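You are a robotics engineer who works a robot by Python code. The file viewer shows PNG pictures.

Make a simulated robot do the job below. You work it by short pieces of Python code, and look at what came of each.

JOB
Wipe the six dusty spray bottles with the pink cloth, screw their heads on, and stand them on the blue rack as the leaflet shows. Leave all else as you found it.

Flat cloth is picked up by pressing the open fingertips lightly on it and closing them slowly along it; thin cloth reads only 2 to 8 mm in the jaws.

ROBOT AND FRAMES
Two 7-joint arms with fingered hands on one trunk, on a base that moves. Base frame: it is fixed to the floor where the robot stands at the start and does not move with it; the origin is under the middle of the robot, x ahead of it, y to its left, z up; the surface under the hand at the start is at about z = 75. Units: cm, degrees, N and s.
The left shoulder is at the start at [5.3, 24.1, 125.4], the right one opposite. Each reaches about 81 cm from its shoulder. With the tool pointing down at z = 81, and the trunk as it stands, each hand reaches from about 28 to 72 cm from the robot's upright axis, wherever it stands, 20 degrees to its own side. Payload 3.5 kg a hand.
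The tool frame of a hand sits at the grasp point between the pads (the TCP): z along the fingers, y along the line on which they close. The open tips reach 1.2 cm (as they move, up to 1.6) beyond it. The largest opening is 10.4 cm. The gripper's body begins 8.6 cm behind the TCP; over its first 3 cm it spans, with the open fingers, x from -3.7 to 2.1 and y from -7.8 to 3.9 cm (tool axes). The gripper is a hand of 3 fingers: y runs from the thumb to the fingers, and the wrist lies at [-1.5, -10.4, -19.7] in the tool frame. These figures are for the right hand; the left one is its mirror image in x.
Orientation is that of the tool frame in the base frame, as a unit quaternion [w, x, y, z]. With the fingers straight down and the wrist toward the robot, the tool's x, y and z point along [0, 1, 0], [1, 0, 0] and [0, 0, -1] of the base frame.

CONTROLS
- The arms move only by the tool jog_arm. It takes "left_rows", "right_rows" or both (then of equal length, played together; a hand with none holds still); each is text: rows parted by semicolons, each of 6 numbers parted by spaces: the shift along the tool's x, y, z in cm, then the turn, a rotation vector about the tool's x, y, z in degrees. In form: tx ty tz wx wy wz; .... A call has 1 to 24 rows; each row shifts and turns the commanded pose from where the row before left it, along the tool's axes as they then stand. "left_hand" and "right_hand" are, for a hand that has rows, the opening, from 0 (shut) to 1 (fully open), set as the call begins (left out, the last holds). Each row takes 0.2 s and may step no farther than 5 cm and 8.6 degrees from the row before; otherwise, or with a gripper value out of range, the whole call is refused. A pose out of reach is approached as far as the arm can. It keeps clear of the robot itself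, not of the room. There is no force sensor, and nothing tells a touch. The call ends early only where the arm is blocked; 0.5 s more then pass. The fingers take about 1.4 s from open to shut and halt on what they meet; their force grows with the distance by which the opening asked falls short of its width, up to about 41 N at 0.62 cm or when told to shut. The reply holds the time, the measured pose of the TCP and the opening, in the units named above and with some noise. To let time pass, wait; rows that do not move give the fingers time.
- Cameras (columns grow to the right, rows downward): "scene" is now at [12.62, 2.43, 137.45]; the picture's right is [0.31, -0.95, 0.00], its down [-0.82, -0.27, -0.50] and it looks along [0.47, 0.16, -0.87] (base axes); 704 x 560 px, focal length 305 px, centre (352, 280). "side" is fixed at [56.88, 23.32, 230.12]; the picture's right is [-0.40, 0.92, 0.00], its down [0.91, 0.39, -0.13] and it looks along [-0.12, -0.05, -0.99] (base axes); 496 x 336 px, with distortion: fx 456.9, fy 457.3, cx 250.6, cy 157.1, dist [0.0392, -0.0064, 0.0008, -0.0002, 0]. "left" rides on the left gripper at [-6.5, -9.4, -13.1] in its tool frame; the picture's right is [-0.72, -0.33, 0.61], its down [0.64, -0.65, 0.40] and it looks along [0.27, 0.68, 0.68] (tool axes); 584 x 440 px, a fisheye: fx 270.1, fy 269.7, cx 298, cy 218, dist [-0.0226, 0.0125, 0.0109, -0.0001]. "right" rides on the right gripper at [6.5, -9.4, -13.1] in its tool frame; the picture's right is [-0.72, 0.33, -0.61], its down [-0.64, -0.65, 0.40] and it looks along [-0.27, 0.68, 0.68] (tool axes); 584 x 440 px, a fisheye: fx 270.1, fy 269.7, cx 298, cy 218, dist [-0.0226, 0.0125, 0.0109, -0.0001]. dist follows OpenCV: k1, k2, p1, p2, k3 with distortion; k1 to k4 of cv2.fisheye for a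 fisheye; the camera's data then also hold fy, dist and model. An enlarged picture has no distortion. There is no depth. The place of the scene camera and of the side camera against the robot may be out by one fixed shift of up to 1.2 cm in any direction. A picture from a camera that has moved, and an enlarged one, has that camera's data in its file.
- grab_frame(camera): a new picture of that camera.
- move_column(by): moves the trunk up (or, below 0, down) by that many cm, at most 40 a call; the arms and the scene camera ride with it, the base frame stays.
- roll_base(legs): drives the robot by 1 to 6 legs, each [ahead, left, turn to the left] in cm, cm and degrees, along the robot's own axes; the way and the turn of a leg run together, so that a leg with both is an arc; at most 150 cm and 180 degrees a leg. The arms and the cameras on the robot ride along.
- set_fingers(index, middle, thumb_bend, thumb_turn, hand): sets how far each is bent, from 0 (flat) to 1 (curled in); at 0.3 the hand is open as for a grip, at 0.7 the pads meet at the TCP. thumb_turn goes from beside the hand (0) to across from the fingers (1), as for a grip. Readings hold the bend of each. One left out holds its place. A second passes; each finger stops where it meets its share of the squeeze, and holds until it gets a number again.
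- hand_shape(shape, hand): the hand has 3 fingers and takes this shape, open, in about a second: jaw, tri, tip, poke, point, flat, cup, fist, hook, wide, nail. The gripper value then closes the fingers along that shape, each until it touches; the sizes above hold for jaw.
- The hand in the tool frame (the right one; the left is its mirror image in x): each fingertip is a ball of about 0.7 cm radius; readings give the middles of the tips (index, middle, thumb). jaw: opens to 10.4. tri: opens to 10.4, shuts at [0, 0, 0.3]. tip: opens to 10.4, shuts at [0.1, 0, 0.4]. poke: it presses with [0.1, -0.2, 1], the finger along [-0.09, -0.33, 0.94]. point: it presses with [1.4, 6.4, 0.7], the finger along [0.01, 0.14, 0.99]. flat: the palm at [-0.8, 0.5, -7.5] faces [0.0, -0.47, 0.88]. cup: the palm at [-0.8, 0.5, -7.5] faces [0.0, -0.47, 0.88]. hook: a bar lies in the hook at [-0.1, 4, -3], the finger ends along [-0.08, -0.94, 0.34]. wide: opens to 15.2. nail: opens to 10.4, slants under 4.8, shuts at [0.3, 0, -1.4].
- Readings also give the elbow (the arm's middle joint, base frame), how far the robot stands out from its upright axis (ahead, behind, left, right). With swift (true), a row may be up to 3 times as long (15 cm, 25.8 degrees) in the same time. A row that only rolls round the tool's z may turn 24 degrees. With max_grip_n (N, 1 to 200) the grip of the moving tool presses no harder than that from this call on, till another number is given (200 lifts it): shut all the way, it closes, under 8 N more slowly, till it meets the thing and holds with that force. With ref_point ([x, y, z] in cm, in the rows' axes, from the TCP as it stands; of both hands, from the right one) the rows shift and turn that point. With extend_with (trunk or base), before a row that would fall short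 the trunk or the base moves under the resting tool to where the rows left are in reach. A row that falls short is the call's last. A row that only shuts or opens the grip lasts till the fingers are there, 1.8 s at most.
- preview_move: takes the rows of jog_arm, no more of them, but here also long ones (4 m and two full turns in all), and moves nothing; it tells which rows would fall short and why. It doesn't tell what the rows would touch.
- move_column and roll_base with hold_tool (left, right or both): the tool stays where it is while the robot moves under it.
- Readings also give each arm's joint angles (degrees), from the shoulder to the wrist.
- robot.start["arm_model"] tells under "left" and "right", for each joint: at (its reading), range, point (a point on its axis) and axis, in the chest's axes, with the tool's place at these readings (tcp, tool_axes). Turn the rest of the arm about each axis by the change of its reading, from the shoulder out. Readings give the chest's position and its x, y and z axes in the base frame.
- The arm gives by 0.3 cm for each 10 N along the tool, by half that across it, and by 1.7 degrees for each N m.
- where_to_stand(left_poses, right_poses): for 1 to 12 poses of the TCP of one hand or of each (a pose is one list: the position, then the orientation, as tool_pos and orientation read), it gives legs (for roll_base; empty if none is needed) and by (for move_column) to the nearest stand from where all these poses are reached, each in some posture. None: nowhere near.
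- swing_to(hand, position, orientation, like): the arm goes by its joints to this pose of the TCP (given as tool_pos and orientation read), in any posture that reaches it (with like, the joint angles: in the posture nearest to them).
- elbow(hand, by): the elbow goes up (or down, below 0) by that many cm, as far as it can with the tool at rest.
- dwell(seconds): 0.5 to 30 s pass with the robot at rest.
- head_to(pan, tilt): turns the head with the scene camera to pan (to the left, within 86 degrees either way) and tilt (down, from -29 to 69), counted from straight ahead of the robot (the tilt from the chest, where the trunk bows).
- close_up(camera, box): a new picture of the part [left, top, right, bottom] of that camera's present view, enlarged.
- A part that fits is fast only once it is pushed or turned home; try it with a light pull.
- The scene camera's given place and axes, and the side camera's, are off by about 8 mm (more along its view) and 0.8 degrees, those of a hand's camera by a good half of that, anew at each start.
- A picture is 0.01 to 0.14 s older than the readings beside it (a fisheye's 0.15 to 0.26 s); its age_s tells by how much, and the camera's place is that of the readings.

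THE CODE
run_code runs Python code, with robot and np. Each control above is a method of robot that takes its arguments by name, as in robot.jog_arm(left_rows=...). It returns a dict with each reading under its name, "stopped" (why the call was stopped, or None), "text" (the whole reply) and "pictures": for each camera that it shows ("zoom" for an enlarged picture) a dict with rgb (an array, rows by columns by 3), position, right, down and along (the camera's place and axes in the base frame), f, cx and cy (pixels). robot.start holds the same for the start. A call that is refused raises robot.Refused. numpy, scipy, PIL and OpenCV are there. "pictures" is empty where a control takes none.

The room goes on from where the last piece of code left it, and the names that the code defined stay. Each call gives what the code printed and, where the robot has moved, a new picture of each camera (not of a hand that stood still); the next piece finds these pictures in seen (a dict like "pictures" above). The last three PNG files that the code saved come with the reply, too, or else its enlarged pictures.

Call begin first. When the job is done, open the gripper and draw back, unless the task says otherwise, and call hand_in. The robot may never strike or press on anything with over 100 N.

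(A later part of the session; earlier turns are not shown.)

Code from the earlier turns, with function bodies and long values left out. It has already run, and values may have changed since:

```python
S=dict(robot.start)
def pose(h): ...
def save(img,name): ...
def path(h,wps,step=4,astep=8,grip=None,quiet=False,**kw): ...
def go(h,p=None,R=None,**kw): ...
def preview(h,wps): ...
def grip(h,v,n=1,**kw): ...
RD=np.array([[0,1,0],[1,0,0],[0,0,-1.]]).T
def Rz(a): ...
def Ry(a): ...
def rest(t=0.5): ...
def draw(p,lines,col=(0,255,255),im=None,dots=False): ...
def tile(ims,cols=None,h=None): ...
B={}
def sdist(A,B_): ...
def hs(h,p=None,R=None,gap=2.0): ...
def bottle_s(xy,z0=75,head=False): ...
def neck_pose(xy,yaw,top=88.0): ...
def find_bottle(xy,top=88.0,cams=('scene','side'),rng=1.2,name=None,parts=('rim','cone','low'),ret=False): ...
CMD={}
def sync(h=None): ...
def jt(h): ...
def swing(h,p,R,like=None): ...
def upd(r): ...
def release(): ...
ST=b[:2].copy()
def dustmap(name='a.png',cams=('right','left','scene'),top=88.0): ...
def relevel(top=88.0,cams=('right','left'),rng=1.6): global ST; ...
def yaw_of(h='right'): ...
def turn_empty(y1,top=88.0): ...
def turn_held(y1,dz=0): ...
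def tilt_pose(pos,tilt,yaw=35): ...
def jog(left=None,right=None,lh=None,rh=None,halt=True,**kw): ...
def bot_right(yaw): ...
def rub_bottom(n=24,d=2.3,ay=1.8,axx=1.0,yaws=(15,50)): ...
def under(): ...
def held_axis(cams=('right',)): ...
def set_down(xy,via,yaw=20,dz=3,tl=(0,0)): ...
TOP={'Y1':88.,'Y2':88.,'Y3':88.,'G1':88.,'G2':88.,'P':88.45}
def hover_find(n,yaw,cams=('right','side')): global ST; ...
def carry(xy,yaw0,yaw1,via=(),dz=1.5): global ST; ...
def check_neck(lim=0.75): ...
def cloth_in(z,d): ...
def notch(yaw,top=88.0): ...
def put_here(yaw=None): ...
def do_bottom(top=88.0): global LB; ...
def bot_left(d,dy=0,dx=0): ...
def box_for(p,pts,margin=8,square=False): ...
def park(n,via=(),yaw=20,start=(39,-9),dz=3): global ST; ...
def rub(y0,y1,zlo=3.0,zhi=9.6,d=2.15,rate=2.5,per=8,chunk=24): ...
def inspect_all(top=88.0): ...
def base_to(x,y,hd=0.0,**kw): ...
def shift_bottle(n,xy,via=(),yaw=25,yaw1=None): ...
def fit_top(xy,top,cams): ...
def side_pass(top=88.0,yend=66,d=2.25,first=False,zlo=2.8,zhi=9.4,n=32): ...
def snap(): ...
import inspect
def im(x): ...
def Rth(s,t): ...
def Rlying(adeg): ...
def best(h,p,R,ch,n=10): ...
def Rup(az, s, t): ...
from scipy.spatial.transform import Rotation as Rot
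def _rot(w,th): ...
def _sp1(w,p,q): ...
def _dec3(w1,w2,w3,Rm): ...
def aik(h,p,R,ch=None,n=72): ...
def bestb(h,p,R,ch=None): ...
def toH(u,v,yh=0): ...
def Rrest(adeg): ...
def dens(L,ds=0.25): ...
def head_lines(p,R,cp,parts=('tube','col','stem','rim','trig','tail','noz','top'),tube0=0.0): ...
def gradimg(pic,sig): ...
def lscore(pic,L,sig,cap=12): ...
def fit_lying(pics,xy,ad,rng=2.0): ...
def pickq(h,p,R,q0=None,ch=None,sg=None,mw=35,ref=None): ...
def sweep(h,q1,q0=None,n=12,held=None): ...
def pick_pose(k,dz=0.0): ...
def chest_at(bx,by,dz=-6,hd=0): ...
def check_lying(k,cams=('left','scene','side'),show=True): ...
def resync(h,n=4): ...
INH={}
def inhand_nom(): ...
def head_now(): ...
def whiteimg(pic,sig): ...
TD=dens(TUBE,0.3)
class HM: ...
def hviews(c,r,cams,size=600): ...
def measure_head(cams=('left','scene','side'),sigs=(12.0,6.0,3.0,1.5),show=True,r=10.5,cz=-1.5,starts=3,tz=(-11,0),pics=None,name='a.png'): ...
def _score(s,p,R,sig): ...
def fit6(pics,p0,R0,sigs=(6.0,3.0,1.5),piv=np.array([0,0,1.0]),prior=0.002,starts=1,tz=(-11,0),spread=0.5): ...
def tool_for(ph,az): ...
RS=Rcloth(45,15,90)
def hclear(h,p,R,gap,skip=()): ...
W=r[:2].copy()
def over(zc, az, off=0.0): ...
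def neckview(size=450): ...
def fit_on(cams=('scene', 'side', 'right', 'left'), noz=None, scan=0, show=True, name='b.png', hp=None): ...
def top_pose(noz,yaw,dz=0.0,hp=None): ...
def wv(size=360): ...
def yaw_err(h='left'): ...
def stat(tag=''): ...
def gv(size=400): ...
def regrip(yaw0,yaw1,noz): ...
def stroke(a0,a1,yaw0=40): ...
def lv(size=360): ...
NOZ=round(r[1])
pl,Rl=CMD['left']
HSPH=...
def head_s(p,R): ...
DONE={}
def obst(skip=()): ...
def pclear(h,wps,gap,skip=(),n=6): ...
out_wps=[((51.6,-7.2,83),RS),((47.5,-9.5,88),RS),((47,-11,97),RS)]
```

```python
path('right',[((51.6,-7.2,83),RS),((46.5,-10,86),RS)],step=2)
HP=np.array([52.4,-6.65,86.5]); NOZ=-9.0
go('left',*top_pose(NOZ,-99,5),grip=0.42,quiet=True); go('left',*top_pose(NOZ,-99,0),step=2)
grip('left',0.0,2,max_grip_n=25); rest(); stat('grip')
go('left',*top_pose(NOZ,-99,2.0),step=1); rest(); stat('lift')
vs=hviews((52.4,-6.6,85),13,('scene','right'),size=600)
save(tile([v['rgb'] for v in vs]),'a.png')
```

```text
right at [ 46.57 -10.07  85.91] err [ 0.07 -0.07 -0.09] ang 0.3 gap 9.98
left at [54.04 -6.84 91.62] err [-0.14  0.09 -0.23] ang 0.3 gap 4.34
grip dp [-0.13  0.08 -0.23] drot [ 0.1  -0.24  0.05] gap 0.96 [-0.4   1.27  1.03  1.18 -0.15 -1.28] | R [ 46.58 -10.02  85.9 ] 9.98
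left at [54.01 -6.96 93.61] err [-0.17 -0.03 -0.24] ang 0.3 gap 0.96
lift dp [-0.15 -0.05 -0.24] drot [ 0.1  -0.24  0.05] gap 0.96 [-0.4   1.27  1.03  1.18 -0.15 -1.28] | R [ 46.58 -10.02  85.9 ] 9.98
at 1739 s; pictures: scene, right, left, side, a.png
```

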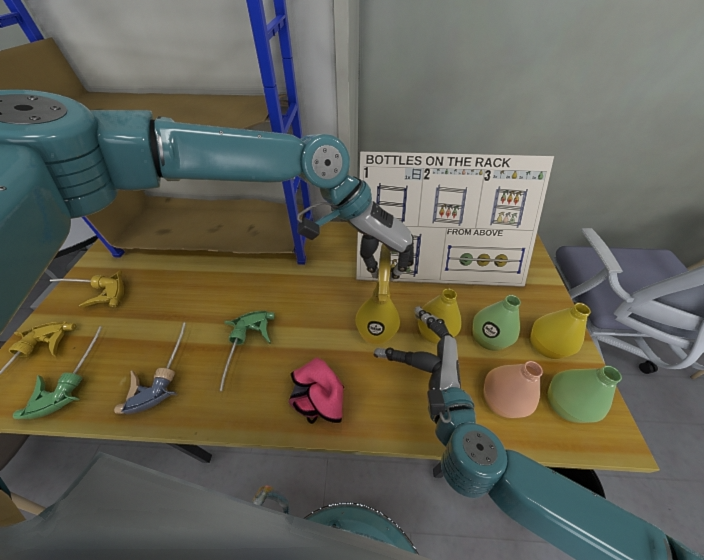

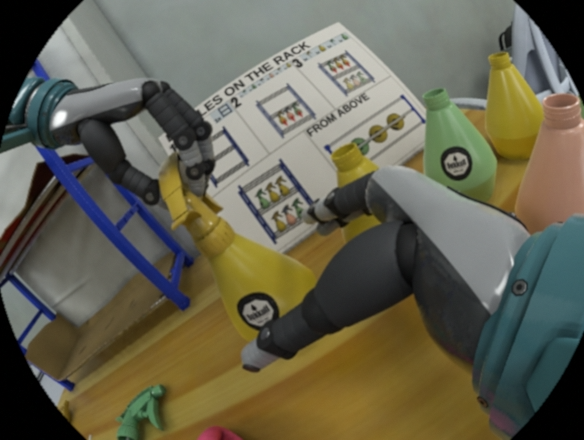

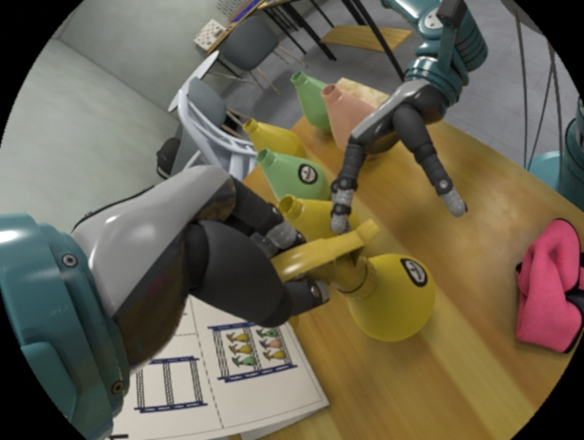

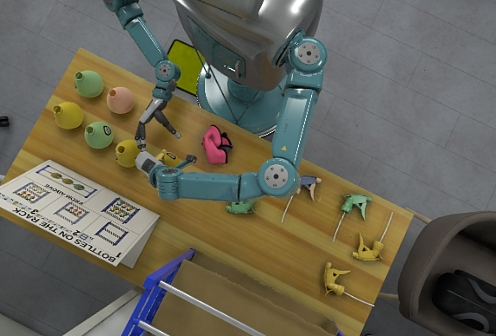

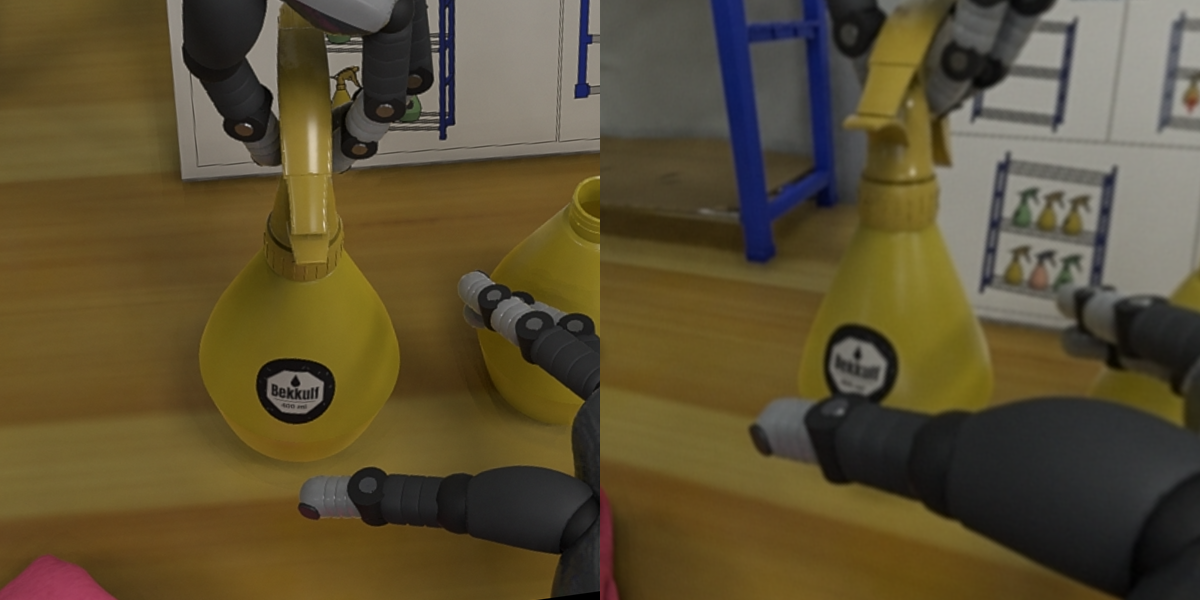

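```python
def carry_top(hp1,noz1,yaw0,yaw1,noz0,hp0,dz):
    n=max(2,int(abs(yaw1-yaw0)/20)+1); 
    path('left',[top_pose(noz0+(noz1-noz0)*t,yaw0+(yaw1-yaw0)*t,dz,hp0+(hp1-hp0)*t) for t in np.linspace(0,1,n+1)[1:]],step=3,astep=6,quiet=True)
def set_down(noz,yaw,hp,g=0.42):
    path('left',[top_pose(noz,yaw,0.7,hp)],step=2,quiet=True); path('left',[top_pose(noz,yaw,0.0,hp)],step=0.35,quiet=True); rest()
    grip('left',0.18,1); grip('left',g,1)
hp1=np.array([53.5,-2.5,86.5])
carry_top(hp1,-60,-99,-150,NOZ,HP,2.0); HP=hp1; NOZ=-60.0
set_down(NOZ,-150,HP)
regrip(-150,30,NOZ)
r=fit_on(scan=6,name='a.png'); print(jt('left'))
```

```text
head at [53.47 -3.11 86.63] noz -52.0 axis [-0.01  0.02  1.  ] score 0.41
[ 111.2   11.7 -112.8   99.4   72.3  -93.1  132.6]
at 1753 s; pictures: scene, left, side, a.png
```

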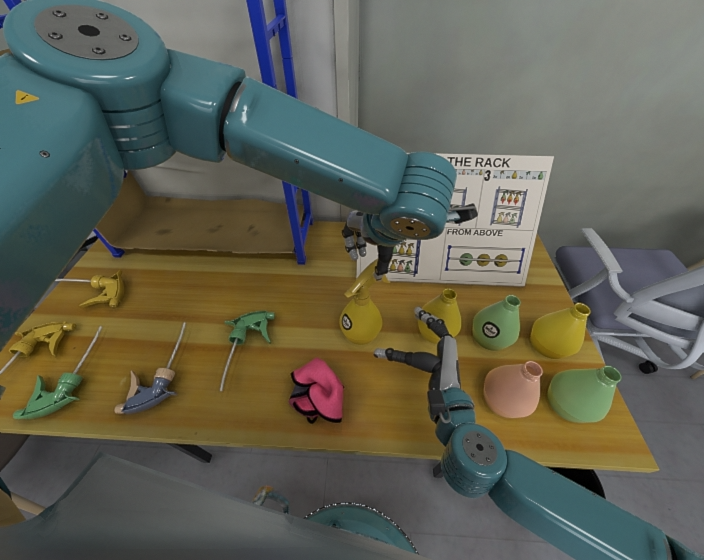

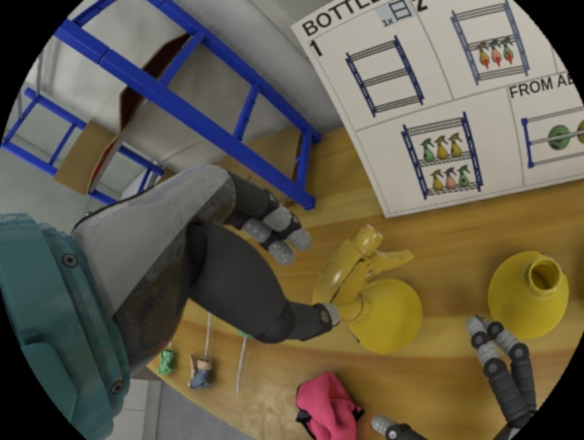

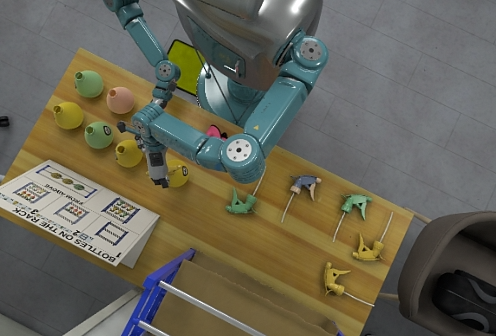

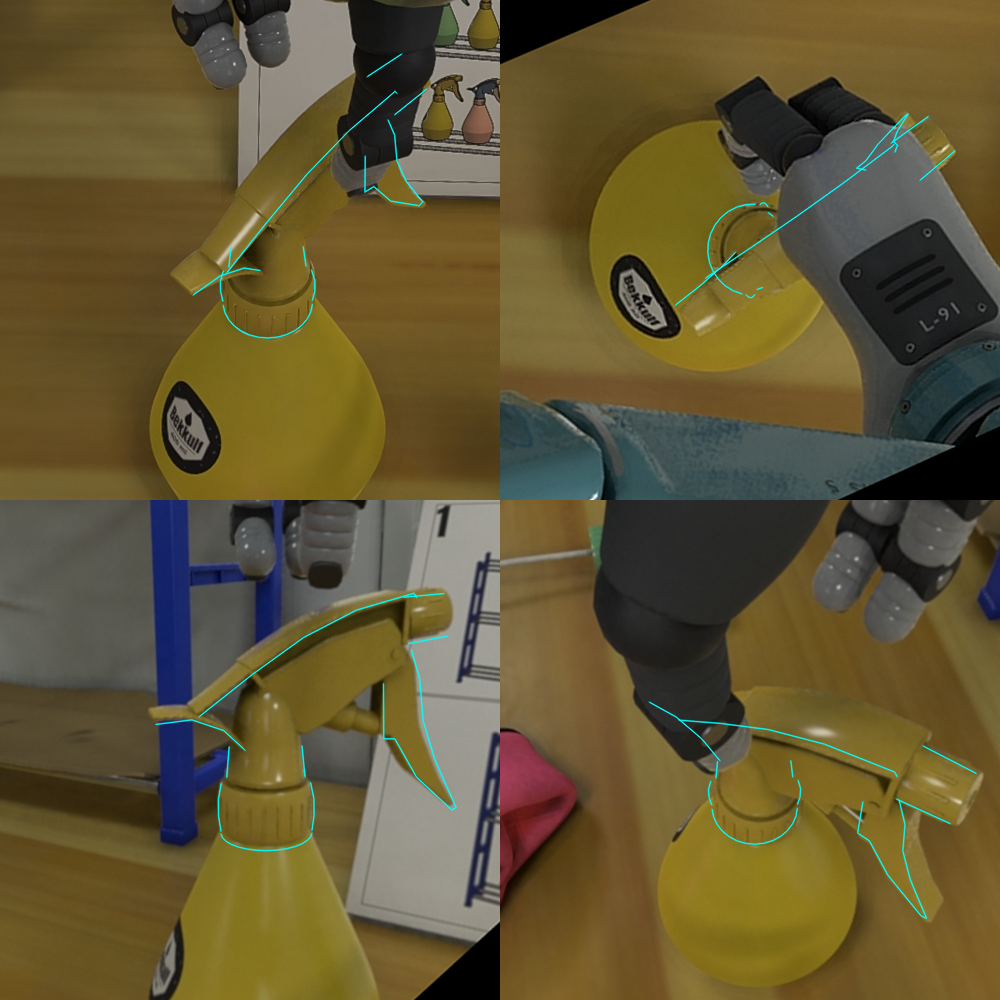

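```python
HP=np.array([53.45,-3.1,86.5]); NOZ=-52.0
go('left',*top_pose(NOZ,38,4.5),quiet=True); go('left',*top_pose(NOZ,38,0),step=2); grip('left',0.0,2,max_grip_n=25); rest(); stat('grip')
go('left',*top_pose(NOZ,38,1.5),step=1,quiet=True); go('left',*top_pose(NOZ,38,6),step=2,quiet=True)
hp1=np.array([60,22,86.5]); carry_top(hp1,-90,38,0,NOZ,HP,6.0); HP=hp1; NOZ=-90.0; rest(); stat('carry'); print(jt('left'))
go('right',(47,-11,97),RS,quiet=True)
q,m=pickq('right',(46,-28,100),Rz(30)@RD,sg=-1,ref=[68,70,-60,110,78,-55,10]); print(q,m,sweep('right',q)[:,3].min())
swing('right',(46,-28,100),Rz(30)@RD,like=q.tolist())
grip('right',0.42,1)
```

```text
left at [54.48 -4.52 91.68] err [-0.08 -0.   -0.17] ang 0.2 gap 4.2
grip dp [-0.09  0.01 -0.16] drot [ 0.15  0.05 -0.21] gap 0.8 [-0.91  0.91  1.03  1.24  0.04 -1.45] | R [ 46.67 -10.07  85.91] 9.98
carry dp [ 0.05 -0.08  0.14] drot [ 0.    0.16 -0.  ] gap 0.7 [-0.53  0.99  1.02  0.96 -0.13 -1.43] | R [ 46.67 -10.07  85.91] 9.98
[ 123.7   67.2 -124.7  120.7   56.   -64.    78.3]
[ 75.56  53.56 -62.12 115.7   73.89 -68.15  13.6 ] 28.298799859677274 94.9826864967455
swing right [ 75.   53.4 -61.5 115.3  74.1 -68.5  13.2] err [0.09 0.07 0.01] 0.2 None
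at 1769 s; pictures: scene, right, left, side
```

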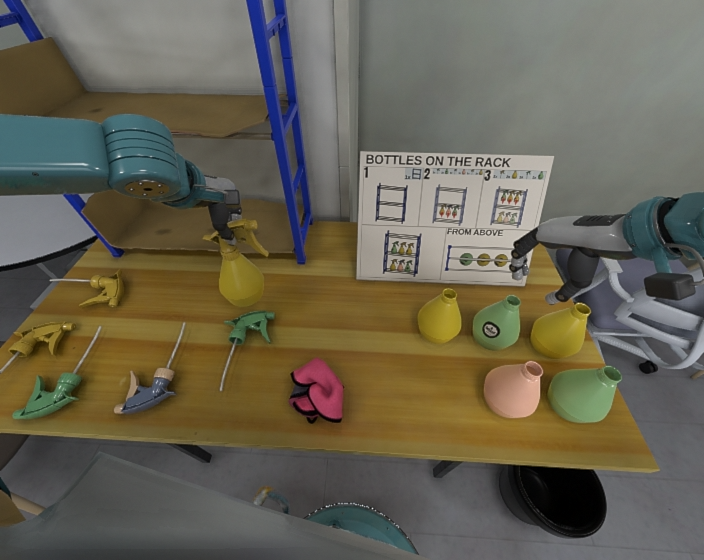

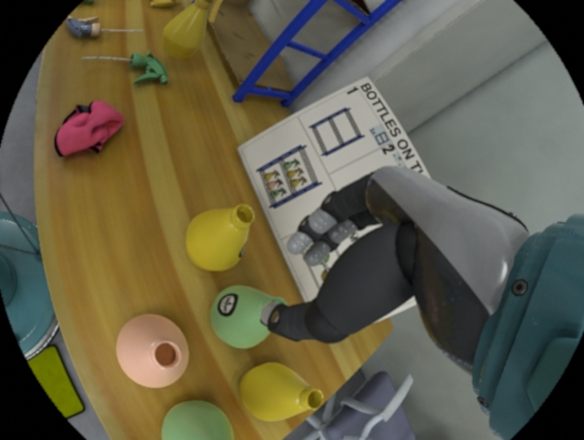

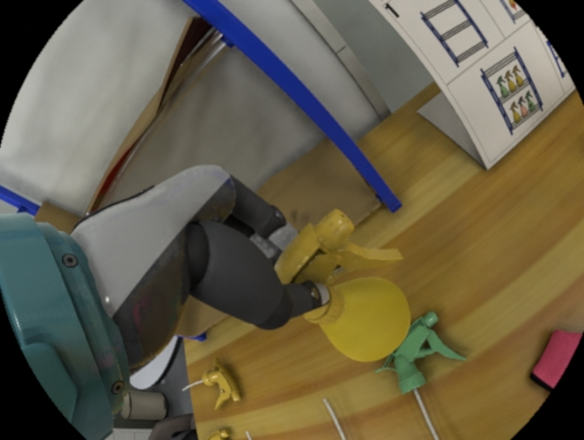

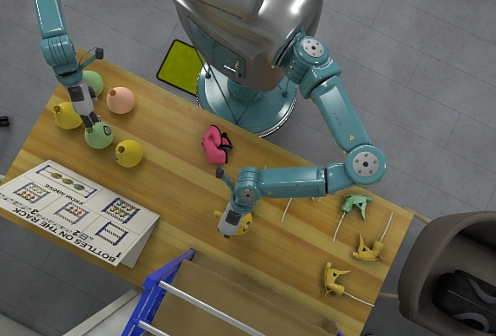

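```python
base_to(3,20,-15); sync('left'); sync('right')
ZC=11.5
BPR=np.array([(3.85,0.35),(4.56,3.8),(1.62,11.25)])
def body_lines(p,R,cp,zc=ZC):
    c=R.T@(np.array(cp)-p); c=c+[0,0,zc]; L=[]; a0=np.arctan2(c[1],c[0]); rho=np.hypot(c[0],c[1])
    for (r0,z0),(r1,z1) in zip(BPR[:-1],BPR[1:]):
        k=(r1-r0)/(z1-z0); rc=r0+k*(c[2]-z0)
        if abs(rc)<rho:
            d=np.arccos(rc/rho)
            for sg in (1,-1):
                a=a0+sg*d; L.append(np.array([[r0*np.cos(a),r0*np.sin(a),z0-zc],[r1*np.cos(a),r1*np.sin(a),z1-zc]]))
    # ridge where it is the outline
    k1=(BPR[1,0]-BPR[0,0])/(BPR[1,1]-BPR[0,1]); k2=(BPR[2,0]-BPR[1,0])/(BPR[2,1]-BPR[1,1])
    d1=np.arccos(np.clip((4.56+k1*(c[2]-3.8))/rho,-1,1)); d2=np.arccos(np.clip((4.56+k2*(c[2]-3.8))/rho,-1,1))
    if abs(d2-d1)>0.15:
        for sg in (1,-1):
            aa=a0+sg*np.linspace(d1,d2,10); L.append(np.column_stack([4.56*np.cos(aa),4.56*np.sin(aa),0*aa+3.8-zc]))
    d0=np.arccos(np.clip((3.85+k1*(c[2]-0.35))/rho,-1,1))
    if d0>0.1:
        aa=a0+np.linspace(-d0,d0,15); L.append(np.column_stack([3.8*np.cos(aa),3.8*np.sin(aa),0*aa+0.22-zc]))
    return [l@R.T+p for l in L]
WITHB=[False]
def _init(s,pic,p,R,tz=(-11,0)):
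    s.pic=pic; L=head_lines(p,R,pic['position'],parts=('col','stem','rim','trig','tail','noz','top'))
    if WITHB[0]: L+=body_lines(p,R,pic['position'])
    P_=[];T_=[]
    for l in L:
        l=dens((l-p)@R,0.25); P_.append(l); T_.append(np.gradient(l,axis=0))
    s.P=np.vstack(P_); s.T=np.vstack(T_); s.tube=TD[(TD[:,2]>=tz[0])&(TD[:,2]<=tz[1])]
    s.o=np.array(pic['position']); s.M=np.array([pic['right'],pic['down'],pic['along']])
HM.__init__=_init
def fit_whole(p0,R0,cams=('scene','side','left'),scan=0,name='a.png',sigs=(8.0,4.0,2.0,1.5),starts=2):
    pics=hviews(p0-2.0*R0[:,2],11.5,cams,size=560); WITHB[0]=True
    try:
        if scan:
            c=[(np.mean([HM(pc_,p0,R0@Rz(a),(1,1)).score(p0,R0@Rz(a),4.0) for pc_ in pics]),a) for a in np.arange(-scan,scan+1,3.0)]; R0=R0@Rz(max(c)[1])
        p1,R1,sc_=fit6(pics,p0,R0,sigs,tz=(1,1),prior=0.005,starts=starts,piv=np.array([0,0,-2.]),spread=0.3)
    finally: WITHB[0]=False
    a=np.degrees(np.arctan2(R1[1,0],R1[0,0]))
    print('collar',p1,'foot',p1-ZC*R1[:,2],'noz',round(a,1),'tilt',np.degrees(R1[:2,2]),'score',round(sc_,2))
    if name: save(tile([draw(pic,head_lines(p1,R1,pic['position'],parts=('col','stem','rim','trig','tail','noz','top'))+body_lines(p1,R1,pic['position'])) for pic in pics],3),name)
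    return p1,R1,a
HP=np.array([64,46.5,86.5])
path('left',[top_pose(-90,0,6,np.array([62,44,86.5])),top_pose(-90,0,3)],step=3); rest(1.0)
p1,R1,a=fit_whole(HP+[0,0,3],Rz(-90),scan=9)
```

```text
base [3.2, 20.35, -15.3] None
left at [64.14 44.61 94.86] err [ 0.14 -0.09  0.01] ang 0.2 gap 0.69
collar [63.62 46.29 90.01] foot [63.16 46.31 78.52] noz -92.3 tilt [ 2.28 -0.1 ] score 0.56
at 1774 s; pictures: scene, right, left, side, a.png
```

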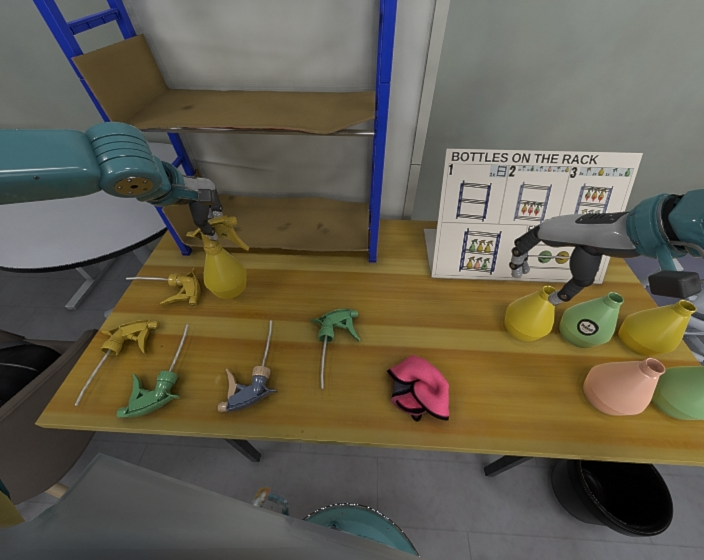

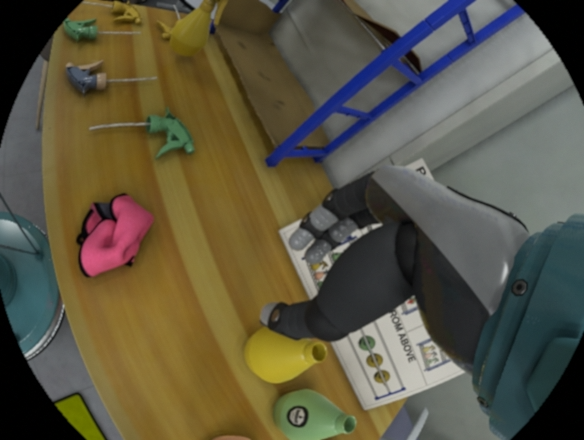

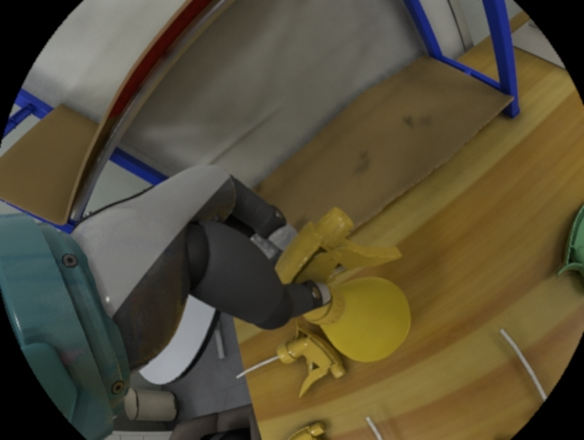

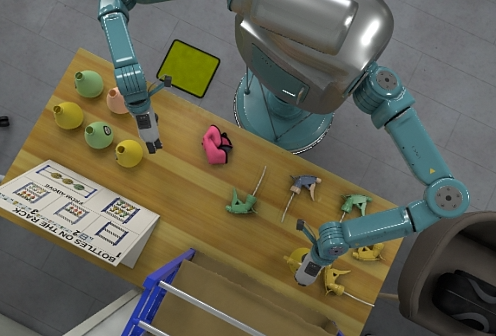

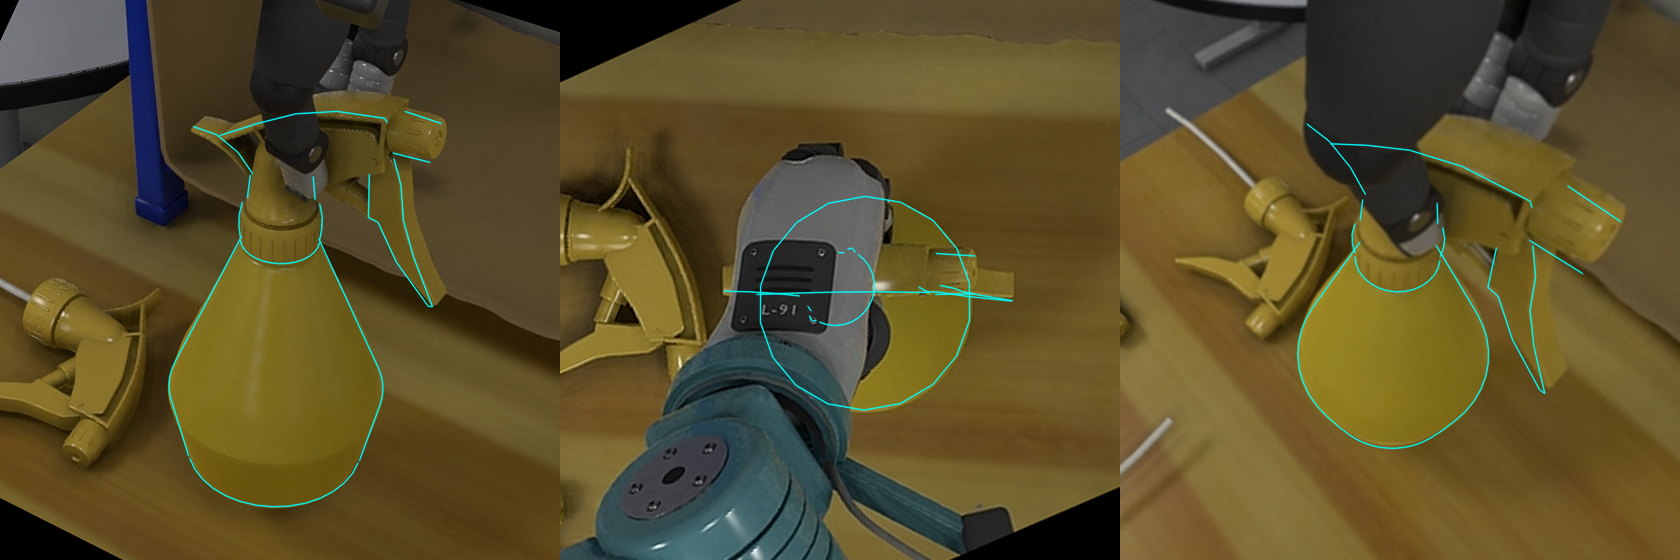

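```python
def set_inh(p1,R1):
    p_,R_=pose('left'); INH['p']=R_.T@(p1-p_); INH['R']=R_.T@R1
def tool_b(xy,noz,zfoot): return tool_for(np.array([xy[0],xy[1],zfoot+ZC]),noz+180)
set_inh(p1,R1)
print(head_now()[1][:,0], tool_b((63.5,46.5),-90,75))
```

```text
[-0.04 -1.   -0.  ] (array([65.28, 46.85, 91.47]), array([[-1.  , -0.04,  0.  ],
       [-0.04,  1.  ,  0.04],
       [-0.  ,  0.04, -1.  ]]))
at 1774 s; pictures: none, as the robot has not moved
```

```python
def tool_b(xy,noz,zfoot): return tool_for(np.array([xy[0],xy[1],zfoot+ZC]),noz+90)
def put_top(xy,noz,name,g=0.42):
    go('left',*tool_b(xy,noz,76.0),step=2,astep=3,quiet=True); go('left',*tool_b(xy,noz,75.0),step=0.35,quiet=True); rest()
    print('down',pose('left')[0]-CMD['left'][0])
    grip('left',0.17,1); grip('left',g,1); rest()
    pl,Rl=CMD['left']; go('left',pl+[0,0,6],Rl,step=2,quiet=True); rest()
    p1,R1,a=fit_whole(np.array([*xy,86.5]),Rz(noz),scan=12); B[name]=(p1-ZC/2*R1[:,2])[:2]; DONE[name]=a
print(tool_b((63.5,46.5),-90,75))
put_top((63.5,46.5),-90,'Y3')
```

```text
(array([63.85, 44.72, 91.47]), array([[-0.04,  1.  ,  0.04],
       [ 1.  ,  0.04, -0.  ],
       [-0.  ,  0.04, -1.  ]]))
down [ 0.14 -0.11  0.28]
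collar [63.51 46.25 86.79] foot [63.65 46.26 75.3 ] noz -87.9 tilt [-0.71 -0.08] score 0.57
at 1781 s; pictures: scene, left, side, a.png
```

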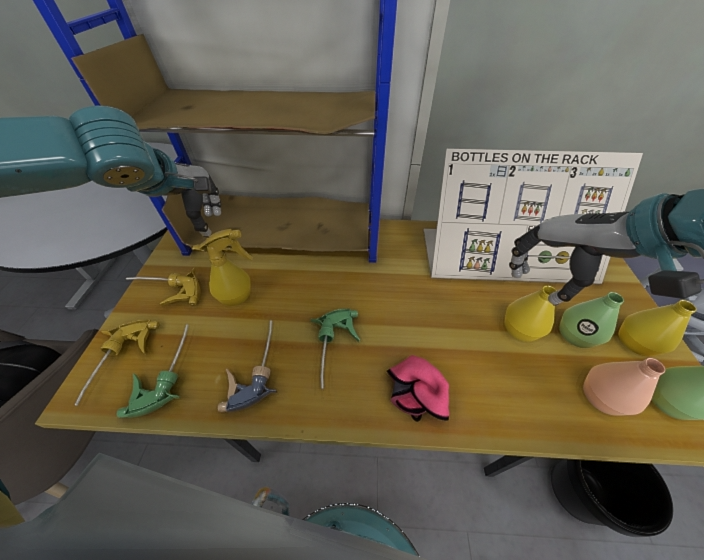

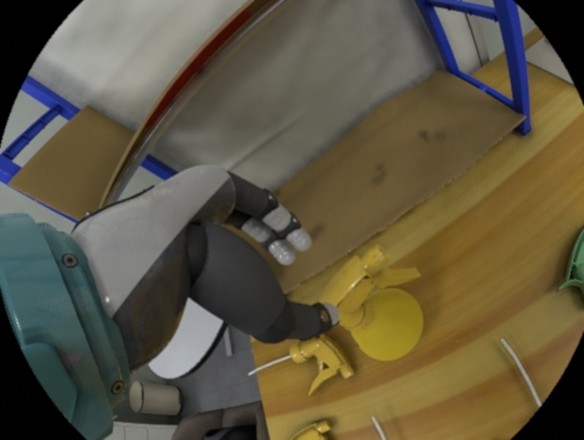

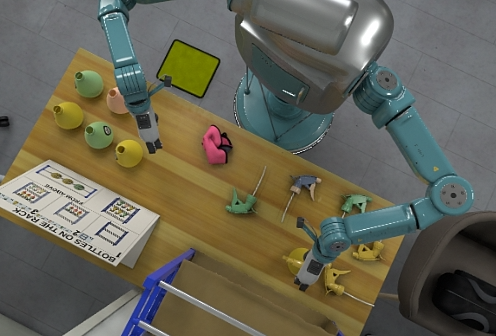

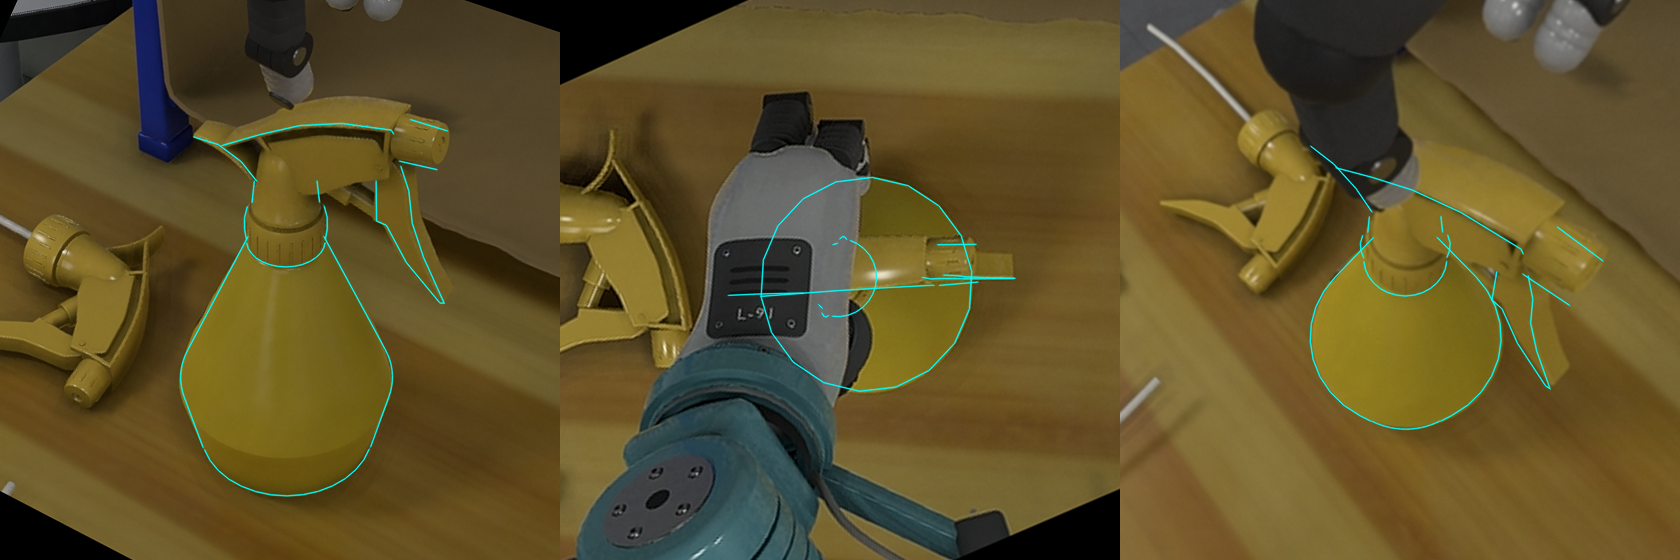

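```python
pp_,Rp_=pick_pose('y3')
wps=[((66,56,99),Rp_),(pp_+[0,0,20],Rp_),(pp_+[0,0,7],Rp_)]
print(pclear('left',wps+[(pp_,Rp_)],4.8),preview('left',wps+[(pp_,Rp_)]))
path('left',wps,grip=0.46); rest(); print(jt('left'))
check_lying('y3')
```

```text
{'Y3': 3.9} every row is in reach
left fingertips at the last pose, as now bent (base frame): [[70.0, 60.2, 75.9], [70.0, 61.9, 76.0], [64.2, 61.0, 76.1]]
left at [67.03 60.8  83.41] err [ 0.03 -0.09 -0.09] ang 0.4 gap 4.62
[  96.9   75.1 -121.    79.7   69.5  -25.4   35.3]
left [67.13 62.27] -92.9 0.5
scene [67.17 62.24] -92.8 0.63
side [67.08 62.22] -92.7 0.5
at 1783 s; pictures: scene, left, side, a.png
```

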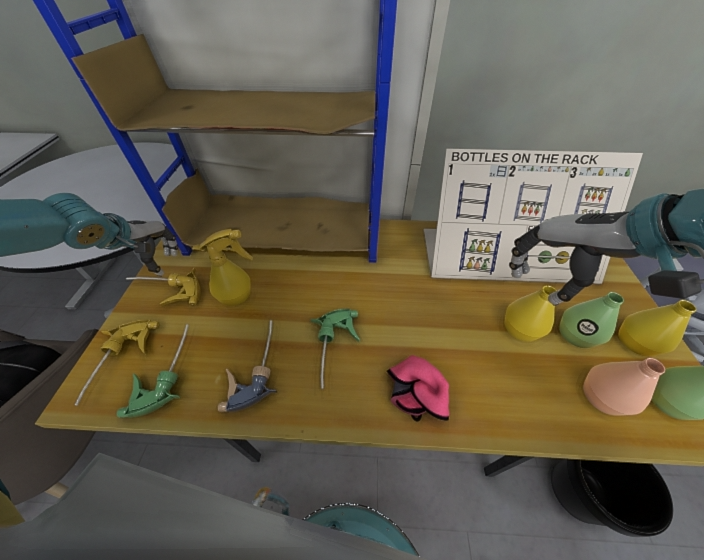

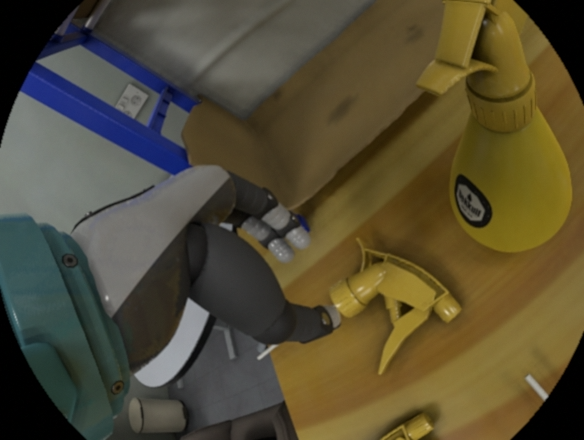

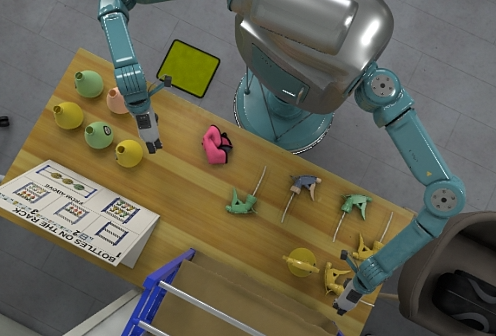

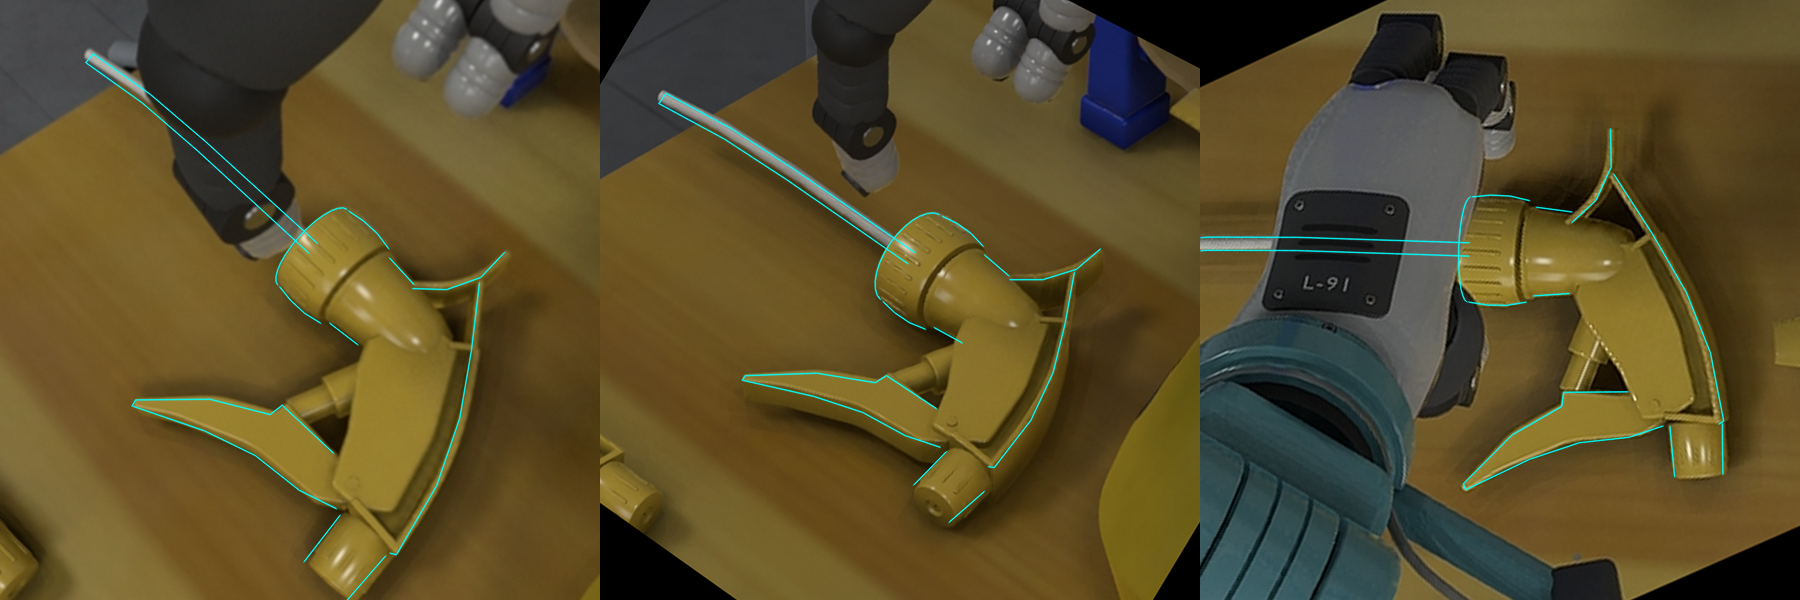

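```python
def take_head(pp_,Rp_,up=22):
    go('left',pp_+[0,0,2.5],Rp_,step=3,quiet=True); go('left',pp_+[0,0,0.25],Rp_,step=1); rest()
    grip('left',0.0,2,max_grip_n=15); rest(); print(S['left_finger_gap'],S['left_fingertips'])
    go('left',pp_+[0,0,3],Rp_,step=1,quiet=True); go('left',pp_+[0,0,up],Rp_,step=3,quiet=True); rest(); print(S['left_finger_gap'],S['left_fingertips'])
    INH['p'],INH['R']=inhand_nom(); INH['p']=np.array([1.5,-0.2,-0.1]); INH['R']=INH['R']@Ry(-3)
take_head(pp_,Rp_)
go('left',(52,48,102),quiet=True); rest()
pics=measure_head(starts=3)
```

```text
left at [67.02 60.7  76.87] err [ 0.02 -0.19  0.12] ang 0.3 gap 4.62
2.52 [[-0.58, 1.79, 0.41], [1.14, 2.14, 0.41], [-0.03, -2.08, 0.24]]
2.53 [[-0.64, 1.69, 0.46], [1.1, 1.99, 0.45], [-0.11, -2.24, 0.25]]
in hand [ 1.61 -0.21 -0.06] rot from nominal [-2.05 -1.89  1.58] moved [ 0.    0.11 -0.04] score 0.82
at 1793 s; pictures: scene, left, side, a.png
```

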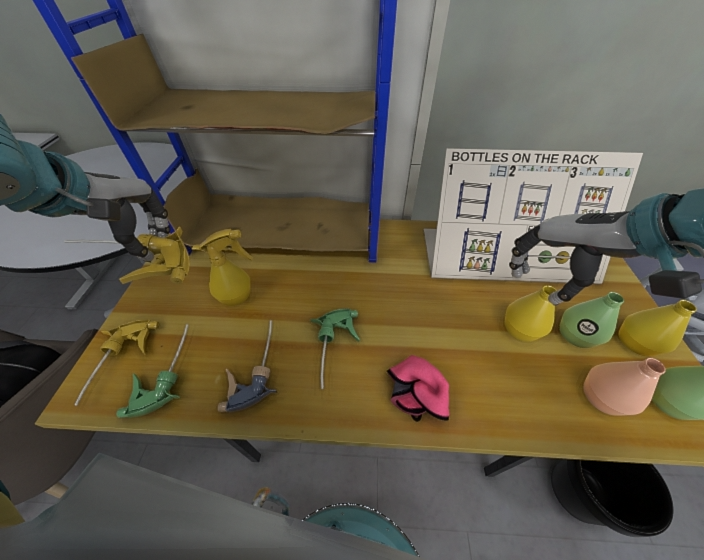

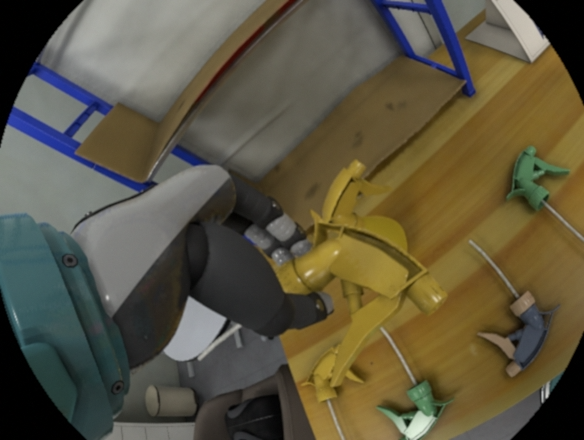

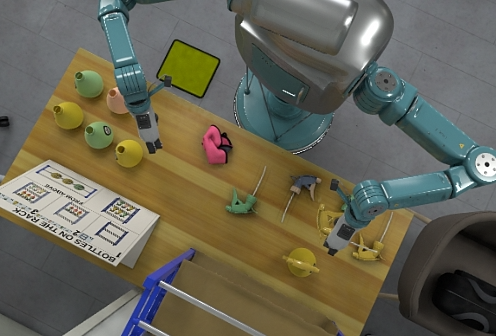

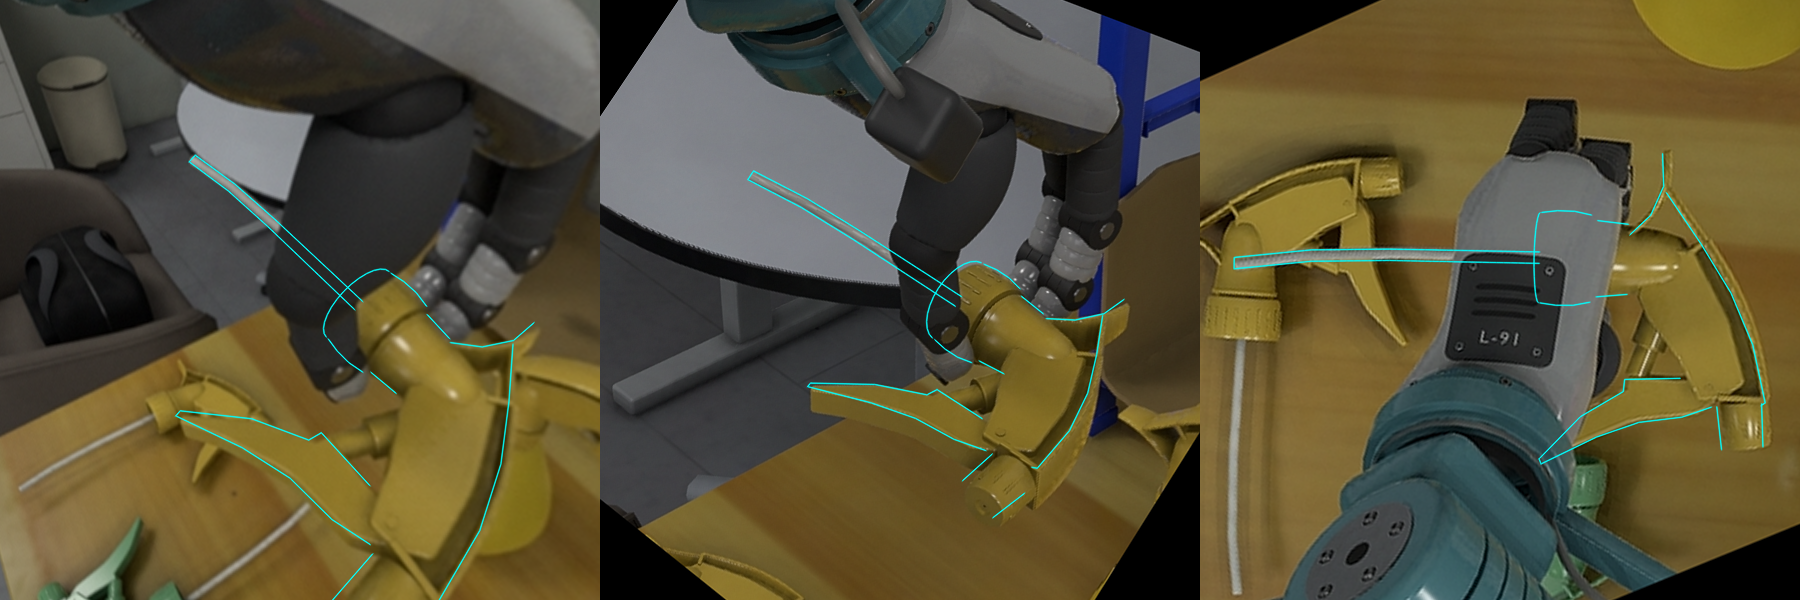

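```python
base_to(3,1.5,-15); sync('left'); sync('right')
p_,R_=tool_for((51,17,101),-105); print(preview('left',[(p_,R_)]))
go('left',p_,R_); print(jt('left'),S['left_elbow'])
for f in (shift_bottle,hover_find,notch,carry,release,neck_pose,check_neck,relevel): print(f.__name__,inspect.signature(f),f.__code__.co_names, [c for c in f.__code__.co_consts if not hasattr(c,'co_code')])
print(ST,B,TOP)
```

```text
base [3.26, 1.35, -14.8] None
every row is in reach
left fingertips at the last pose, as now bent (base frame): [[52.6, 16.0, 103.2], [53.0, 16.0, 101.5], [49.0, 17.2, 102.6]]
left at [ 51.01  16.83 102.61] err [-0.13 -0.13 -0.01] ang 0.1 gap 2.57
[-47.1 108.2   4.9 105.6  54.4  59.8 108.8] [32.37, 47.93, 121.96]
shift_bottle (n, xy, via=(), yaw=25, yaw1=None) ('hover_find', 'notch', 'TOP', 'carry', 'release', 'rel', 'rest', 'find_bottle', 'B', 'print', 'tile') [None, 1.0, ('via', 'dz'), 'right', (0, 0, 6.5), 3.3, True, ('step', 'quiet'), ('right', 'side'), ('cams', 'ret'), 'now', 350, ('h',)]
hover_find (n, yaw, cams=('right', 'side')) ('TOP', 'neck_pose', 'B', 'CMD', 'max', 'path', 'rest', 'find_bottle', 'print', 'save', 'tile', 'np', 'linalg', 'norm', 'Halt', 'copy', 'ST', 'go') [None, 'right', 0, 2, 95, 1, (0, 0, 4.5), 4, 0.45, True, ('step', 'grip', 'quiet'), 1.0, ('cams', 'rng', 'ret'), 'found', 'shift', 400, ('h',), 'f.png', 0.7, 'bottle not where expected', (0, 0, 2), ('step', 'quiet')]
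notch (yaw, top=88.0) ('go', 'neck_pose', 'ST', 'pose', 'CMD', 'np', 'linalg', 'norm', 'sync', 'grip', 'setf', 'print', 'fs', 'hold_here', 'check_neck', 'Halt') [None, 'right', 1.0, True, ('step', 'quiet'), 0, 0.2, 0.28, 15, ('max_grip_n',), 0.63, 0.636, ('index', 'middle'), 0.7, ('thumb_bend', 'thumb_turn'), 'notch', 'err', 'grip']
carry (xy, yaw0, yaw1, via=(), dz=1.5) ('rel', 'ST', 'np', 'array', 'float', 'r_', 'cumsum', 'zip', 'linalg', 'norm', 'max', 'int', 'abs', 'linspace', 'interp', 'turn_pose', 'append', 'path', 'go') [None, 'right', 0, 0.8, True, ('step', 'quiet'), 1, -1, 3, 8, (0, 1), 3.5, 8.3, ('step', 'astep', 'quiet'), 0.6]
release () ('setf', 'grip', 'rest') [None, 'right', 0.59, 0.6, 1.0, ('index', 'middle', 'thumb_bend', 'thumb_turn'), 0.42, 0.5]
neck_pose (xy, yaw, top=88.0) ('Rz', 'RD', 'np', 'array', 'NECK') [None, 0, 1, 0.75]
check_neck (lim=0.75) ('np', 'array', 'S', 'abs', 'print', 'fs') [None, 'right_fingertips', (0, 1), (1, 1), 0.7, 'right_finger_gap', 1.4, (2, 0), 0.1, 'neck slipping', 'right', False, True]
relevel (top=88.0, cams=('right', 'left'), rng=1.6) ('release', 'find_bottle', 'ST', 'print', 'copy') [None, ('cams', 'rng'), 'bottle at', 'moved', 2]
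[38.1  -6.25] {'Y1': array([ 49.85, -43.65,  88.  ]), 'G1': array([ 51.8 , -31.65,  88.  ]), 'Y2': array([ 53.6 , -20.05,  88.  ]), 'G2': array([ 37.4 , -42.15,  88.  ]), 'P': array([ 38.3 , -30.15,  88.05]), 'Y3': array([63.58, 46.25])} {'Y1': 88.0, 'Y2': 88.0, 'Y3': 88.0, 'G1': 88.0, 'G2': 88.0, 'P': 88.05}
at 1802 s; pictures: scene, right, left, side
```

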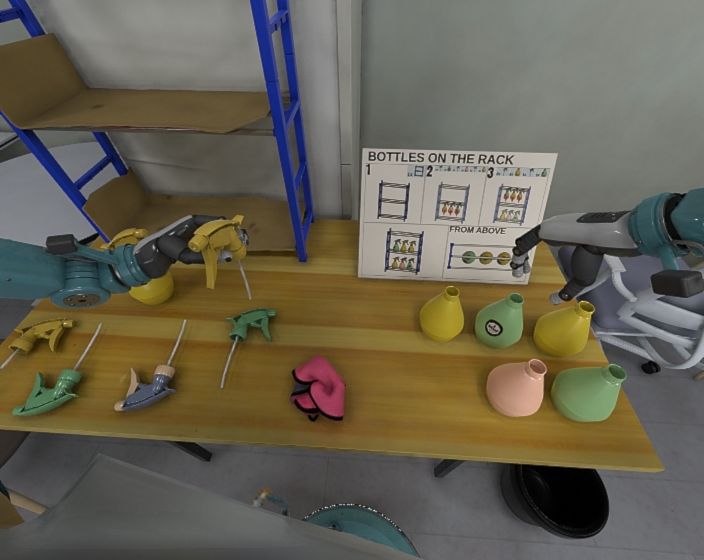

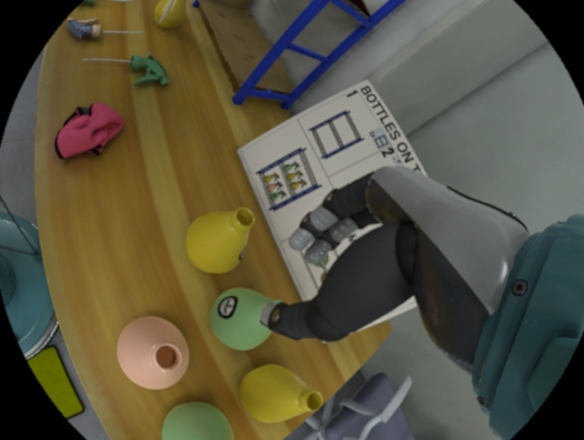

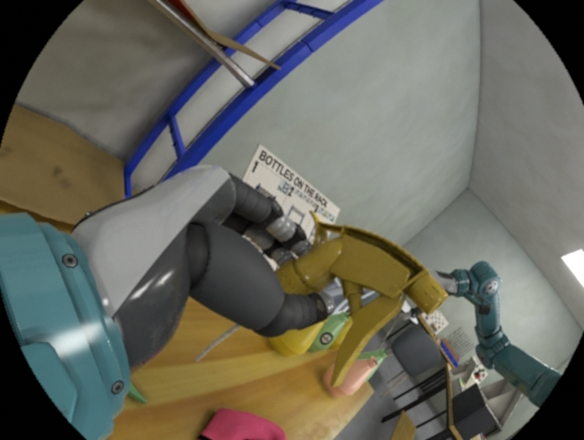

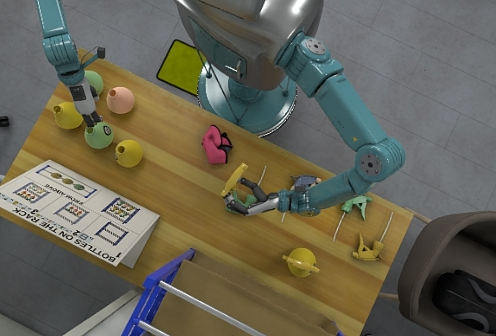

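```python
r=robot.elbow(hand='left',by=-14); upd(r); print(jt('left'),S['left_elbow'])
for n in B: B[n]=np.array([*B[n][:2],88.0])
print(preview('right',[neck_pose(B['Y2'],25),neck_pose((52,-6.5),25)]))
o_=shift_bottle('Y2',(52,-6.5),yaw=25)
print(B['Y2'])
```

```text
NOTE: ['left hand out of reach, approached as far as the arm can: row 1']
[-56.   97.4  23.3 106.2  40.7  50.8 118.8] [28.86, 49.97, 118.64]
every row is in reach
right fingertips at the last pose, as now bent (base frame): [[54.1, -4.6, 87.2], [54.8, -6.1, 87.2], [49.0, -7.7, 87.3]]
Y2 found [ 53.55 -19.9   88.  ] shift [-0.05  0.15]
notch 1809.6 gap 1.94 tips [[0.65, 1.73, 0.48], [-1.14, 1.84, 0.48], [-0.18, -1.56, 0.37]] bend [0.61, 0.61, 0.67, 1.0] err [-0.15  0.07 -0.04]
Y2 now [51.7  -6.55 88.  ]
[51.7  -6.55 88.  ]
at 1817 s; pictures: scene, right, side, f.png
```

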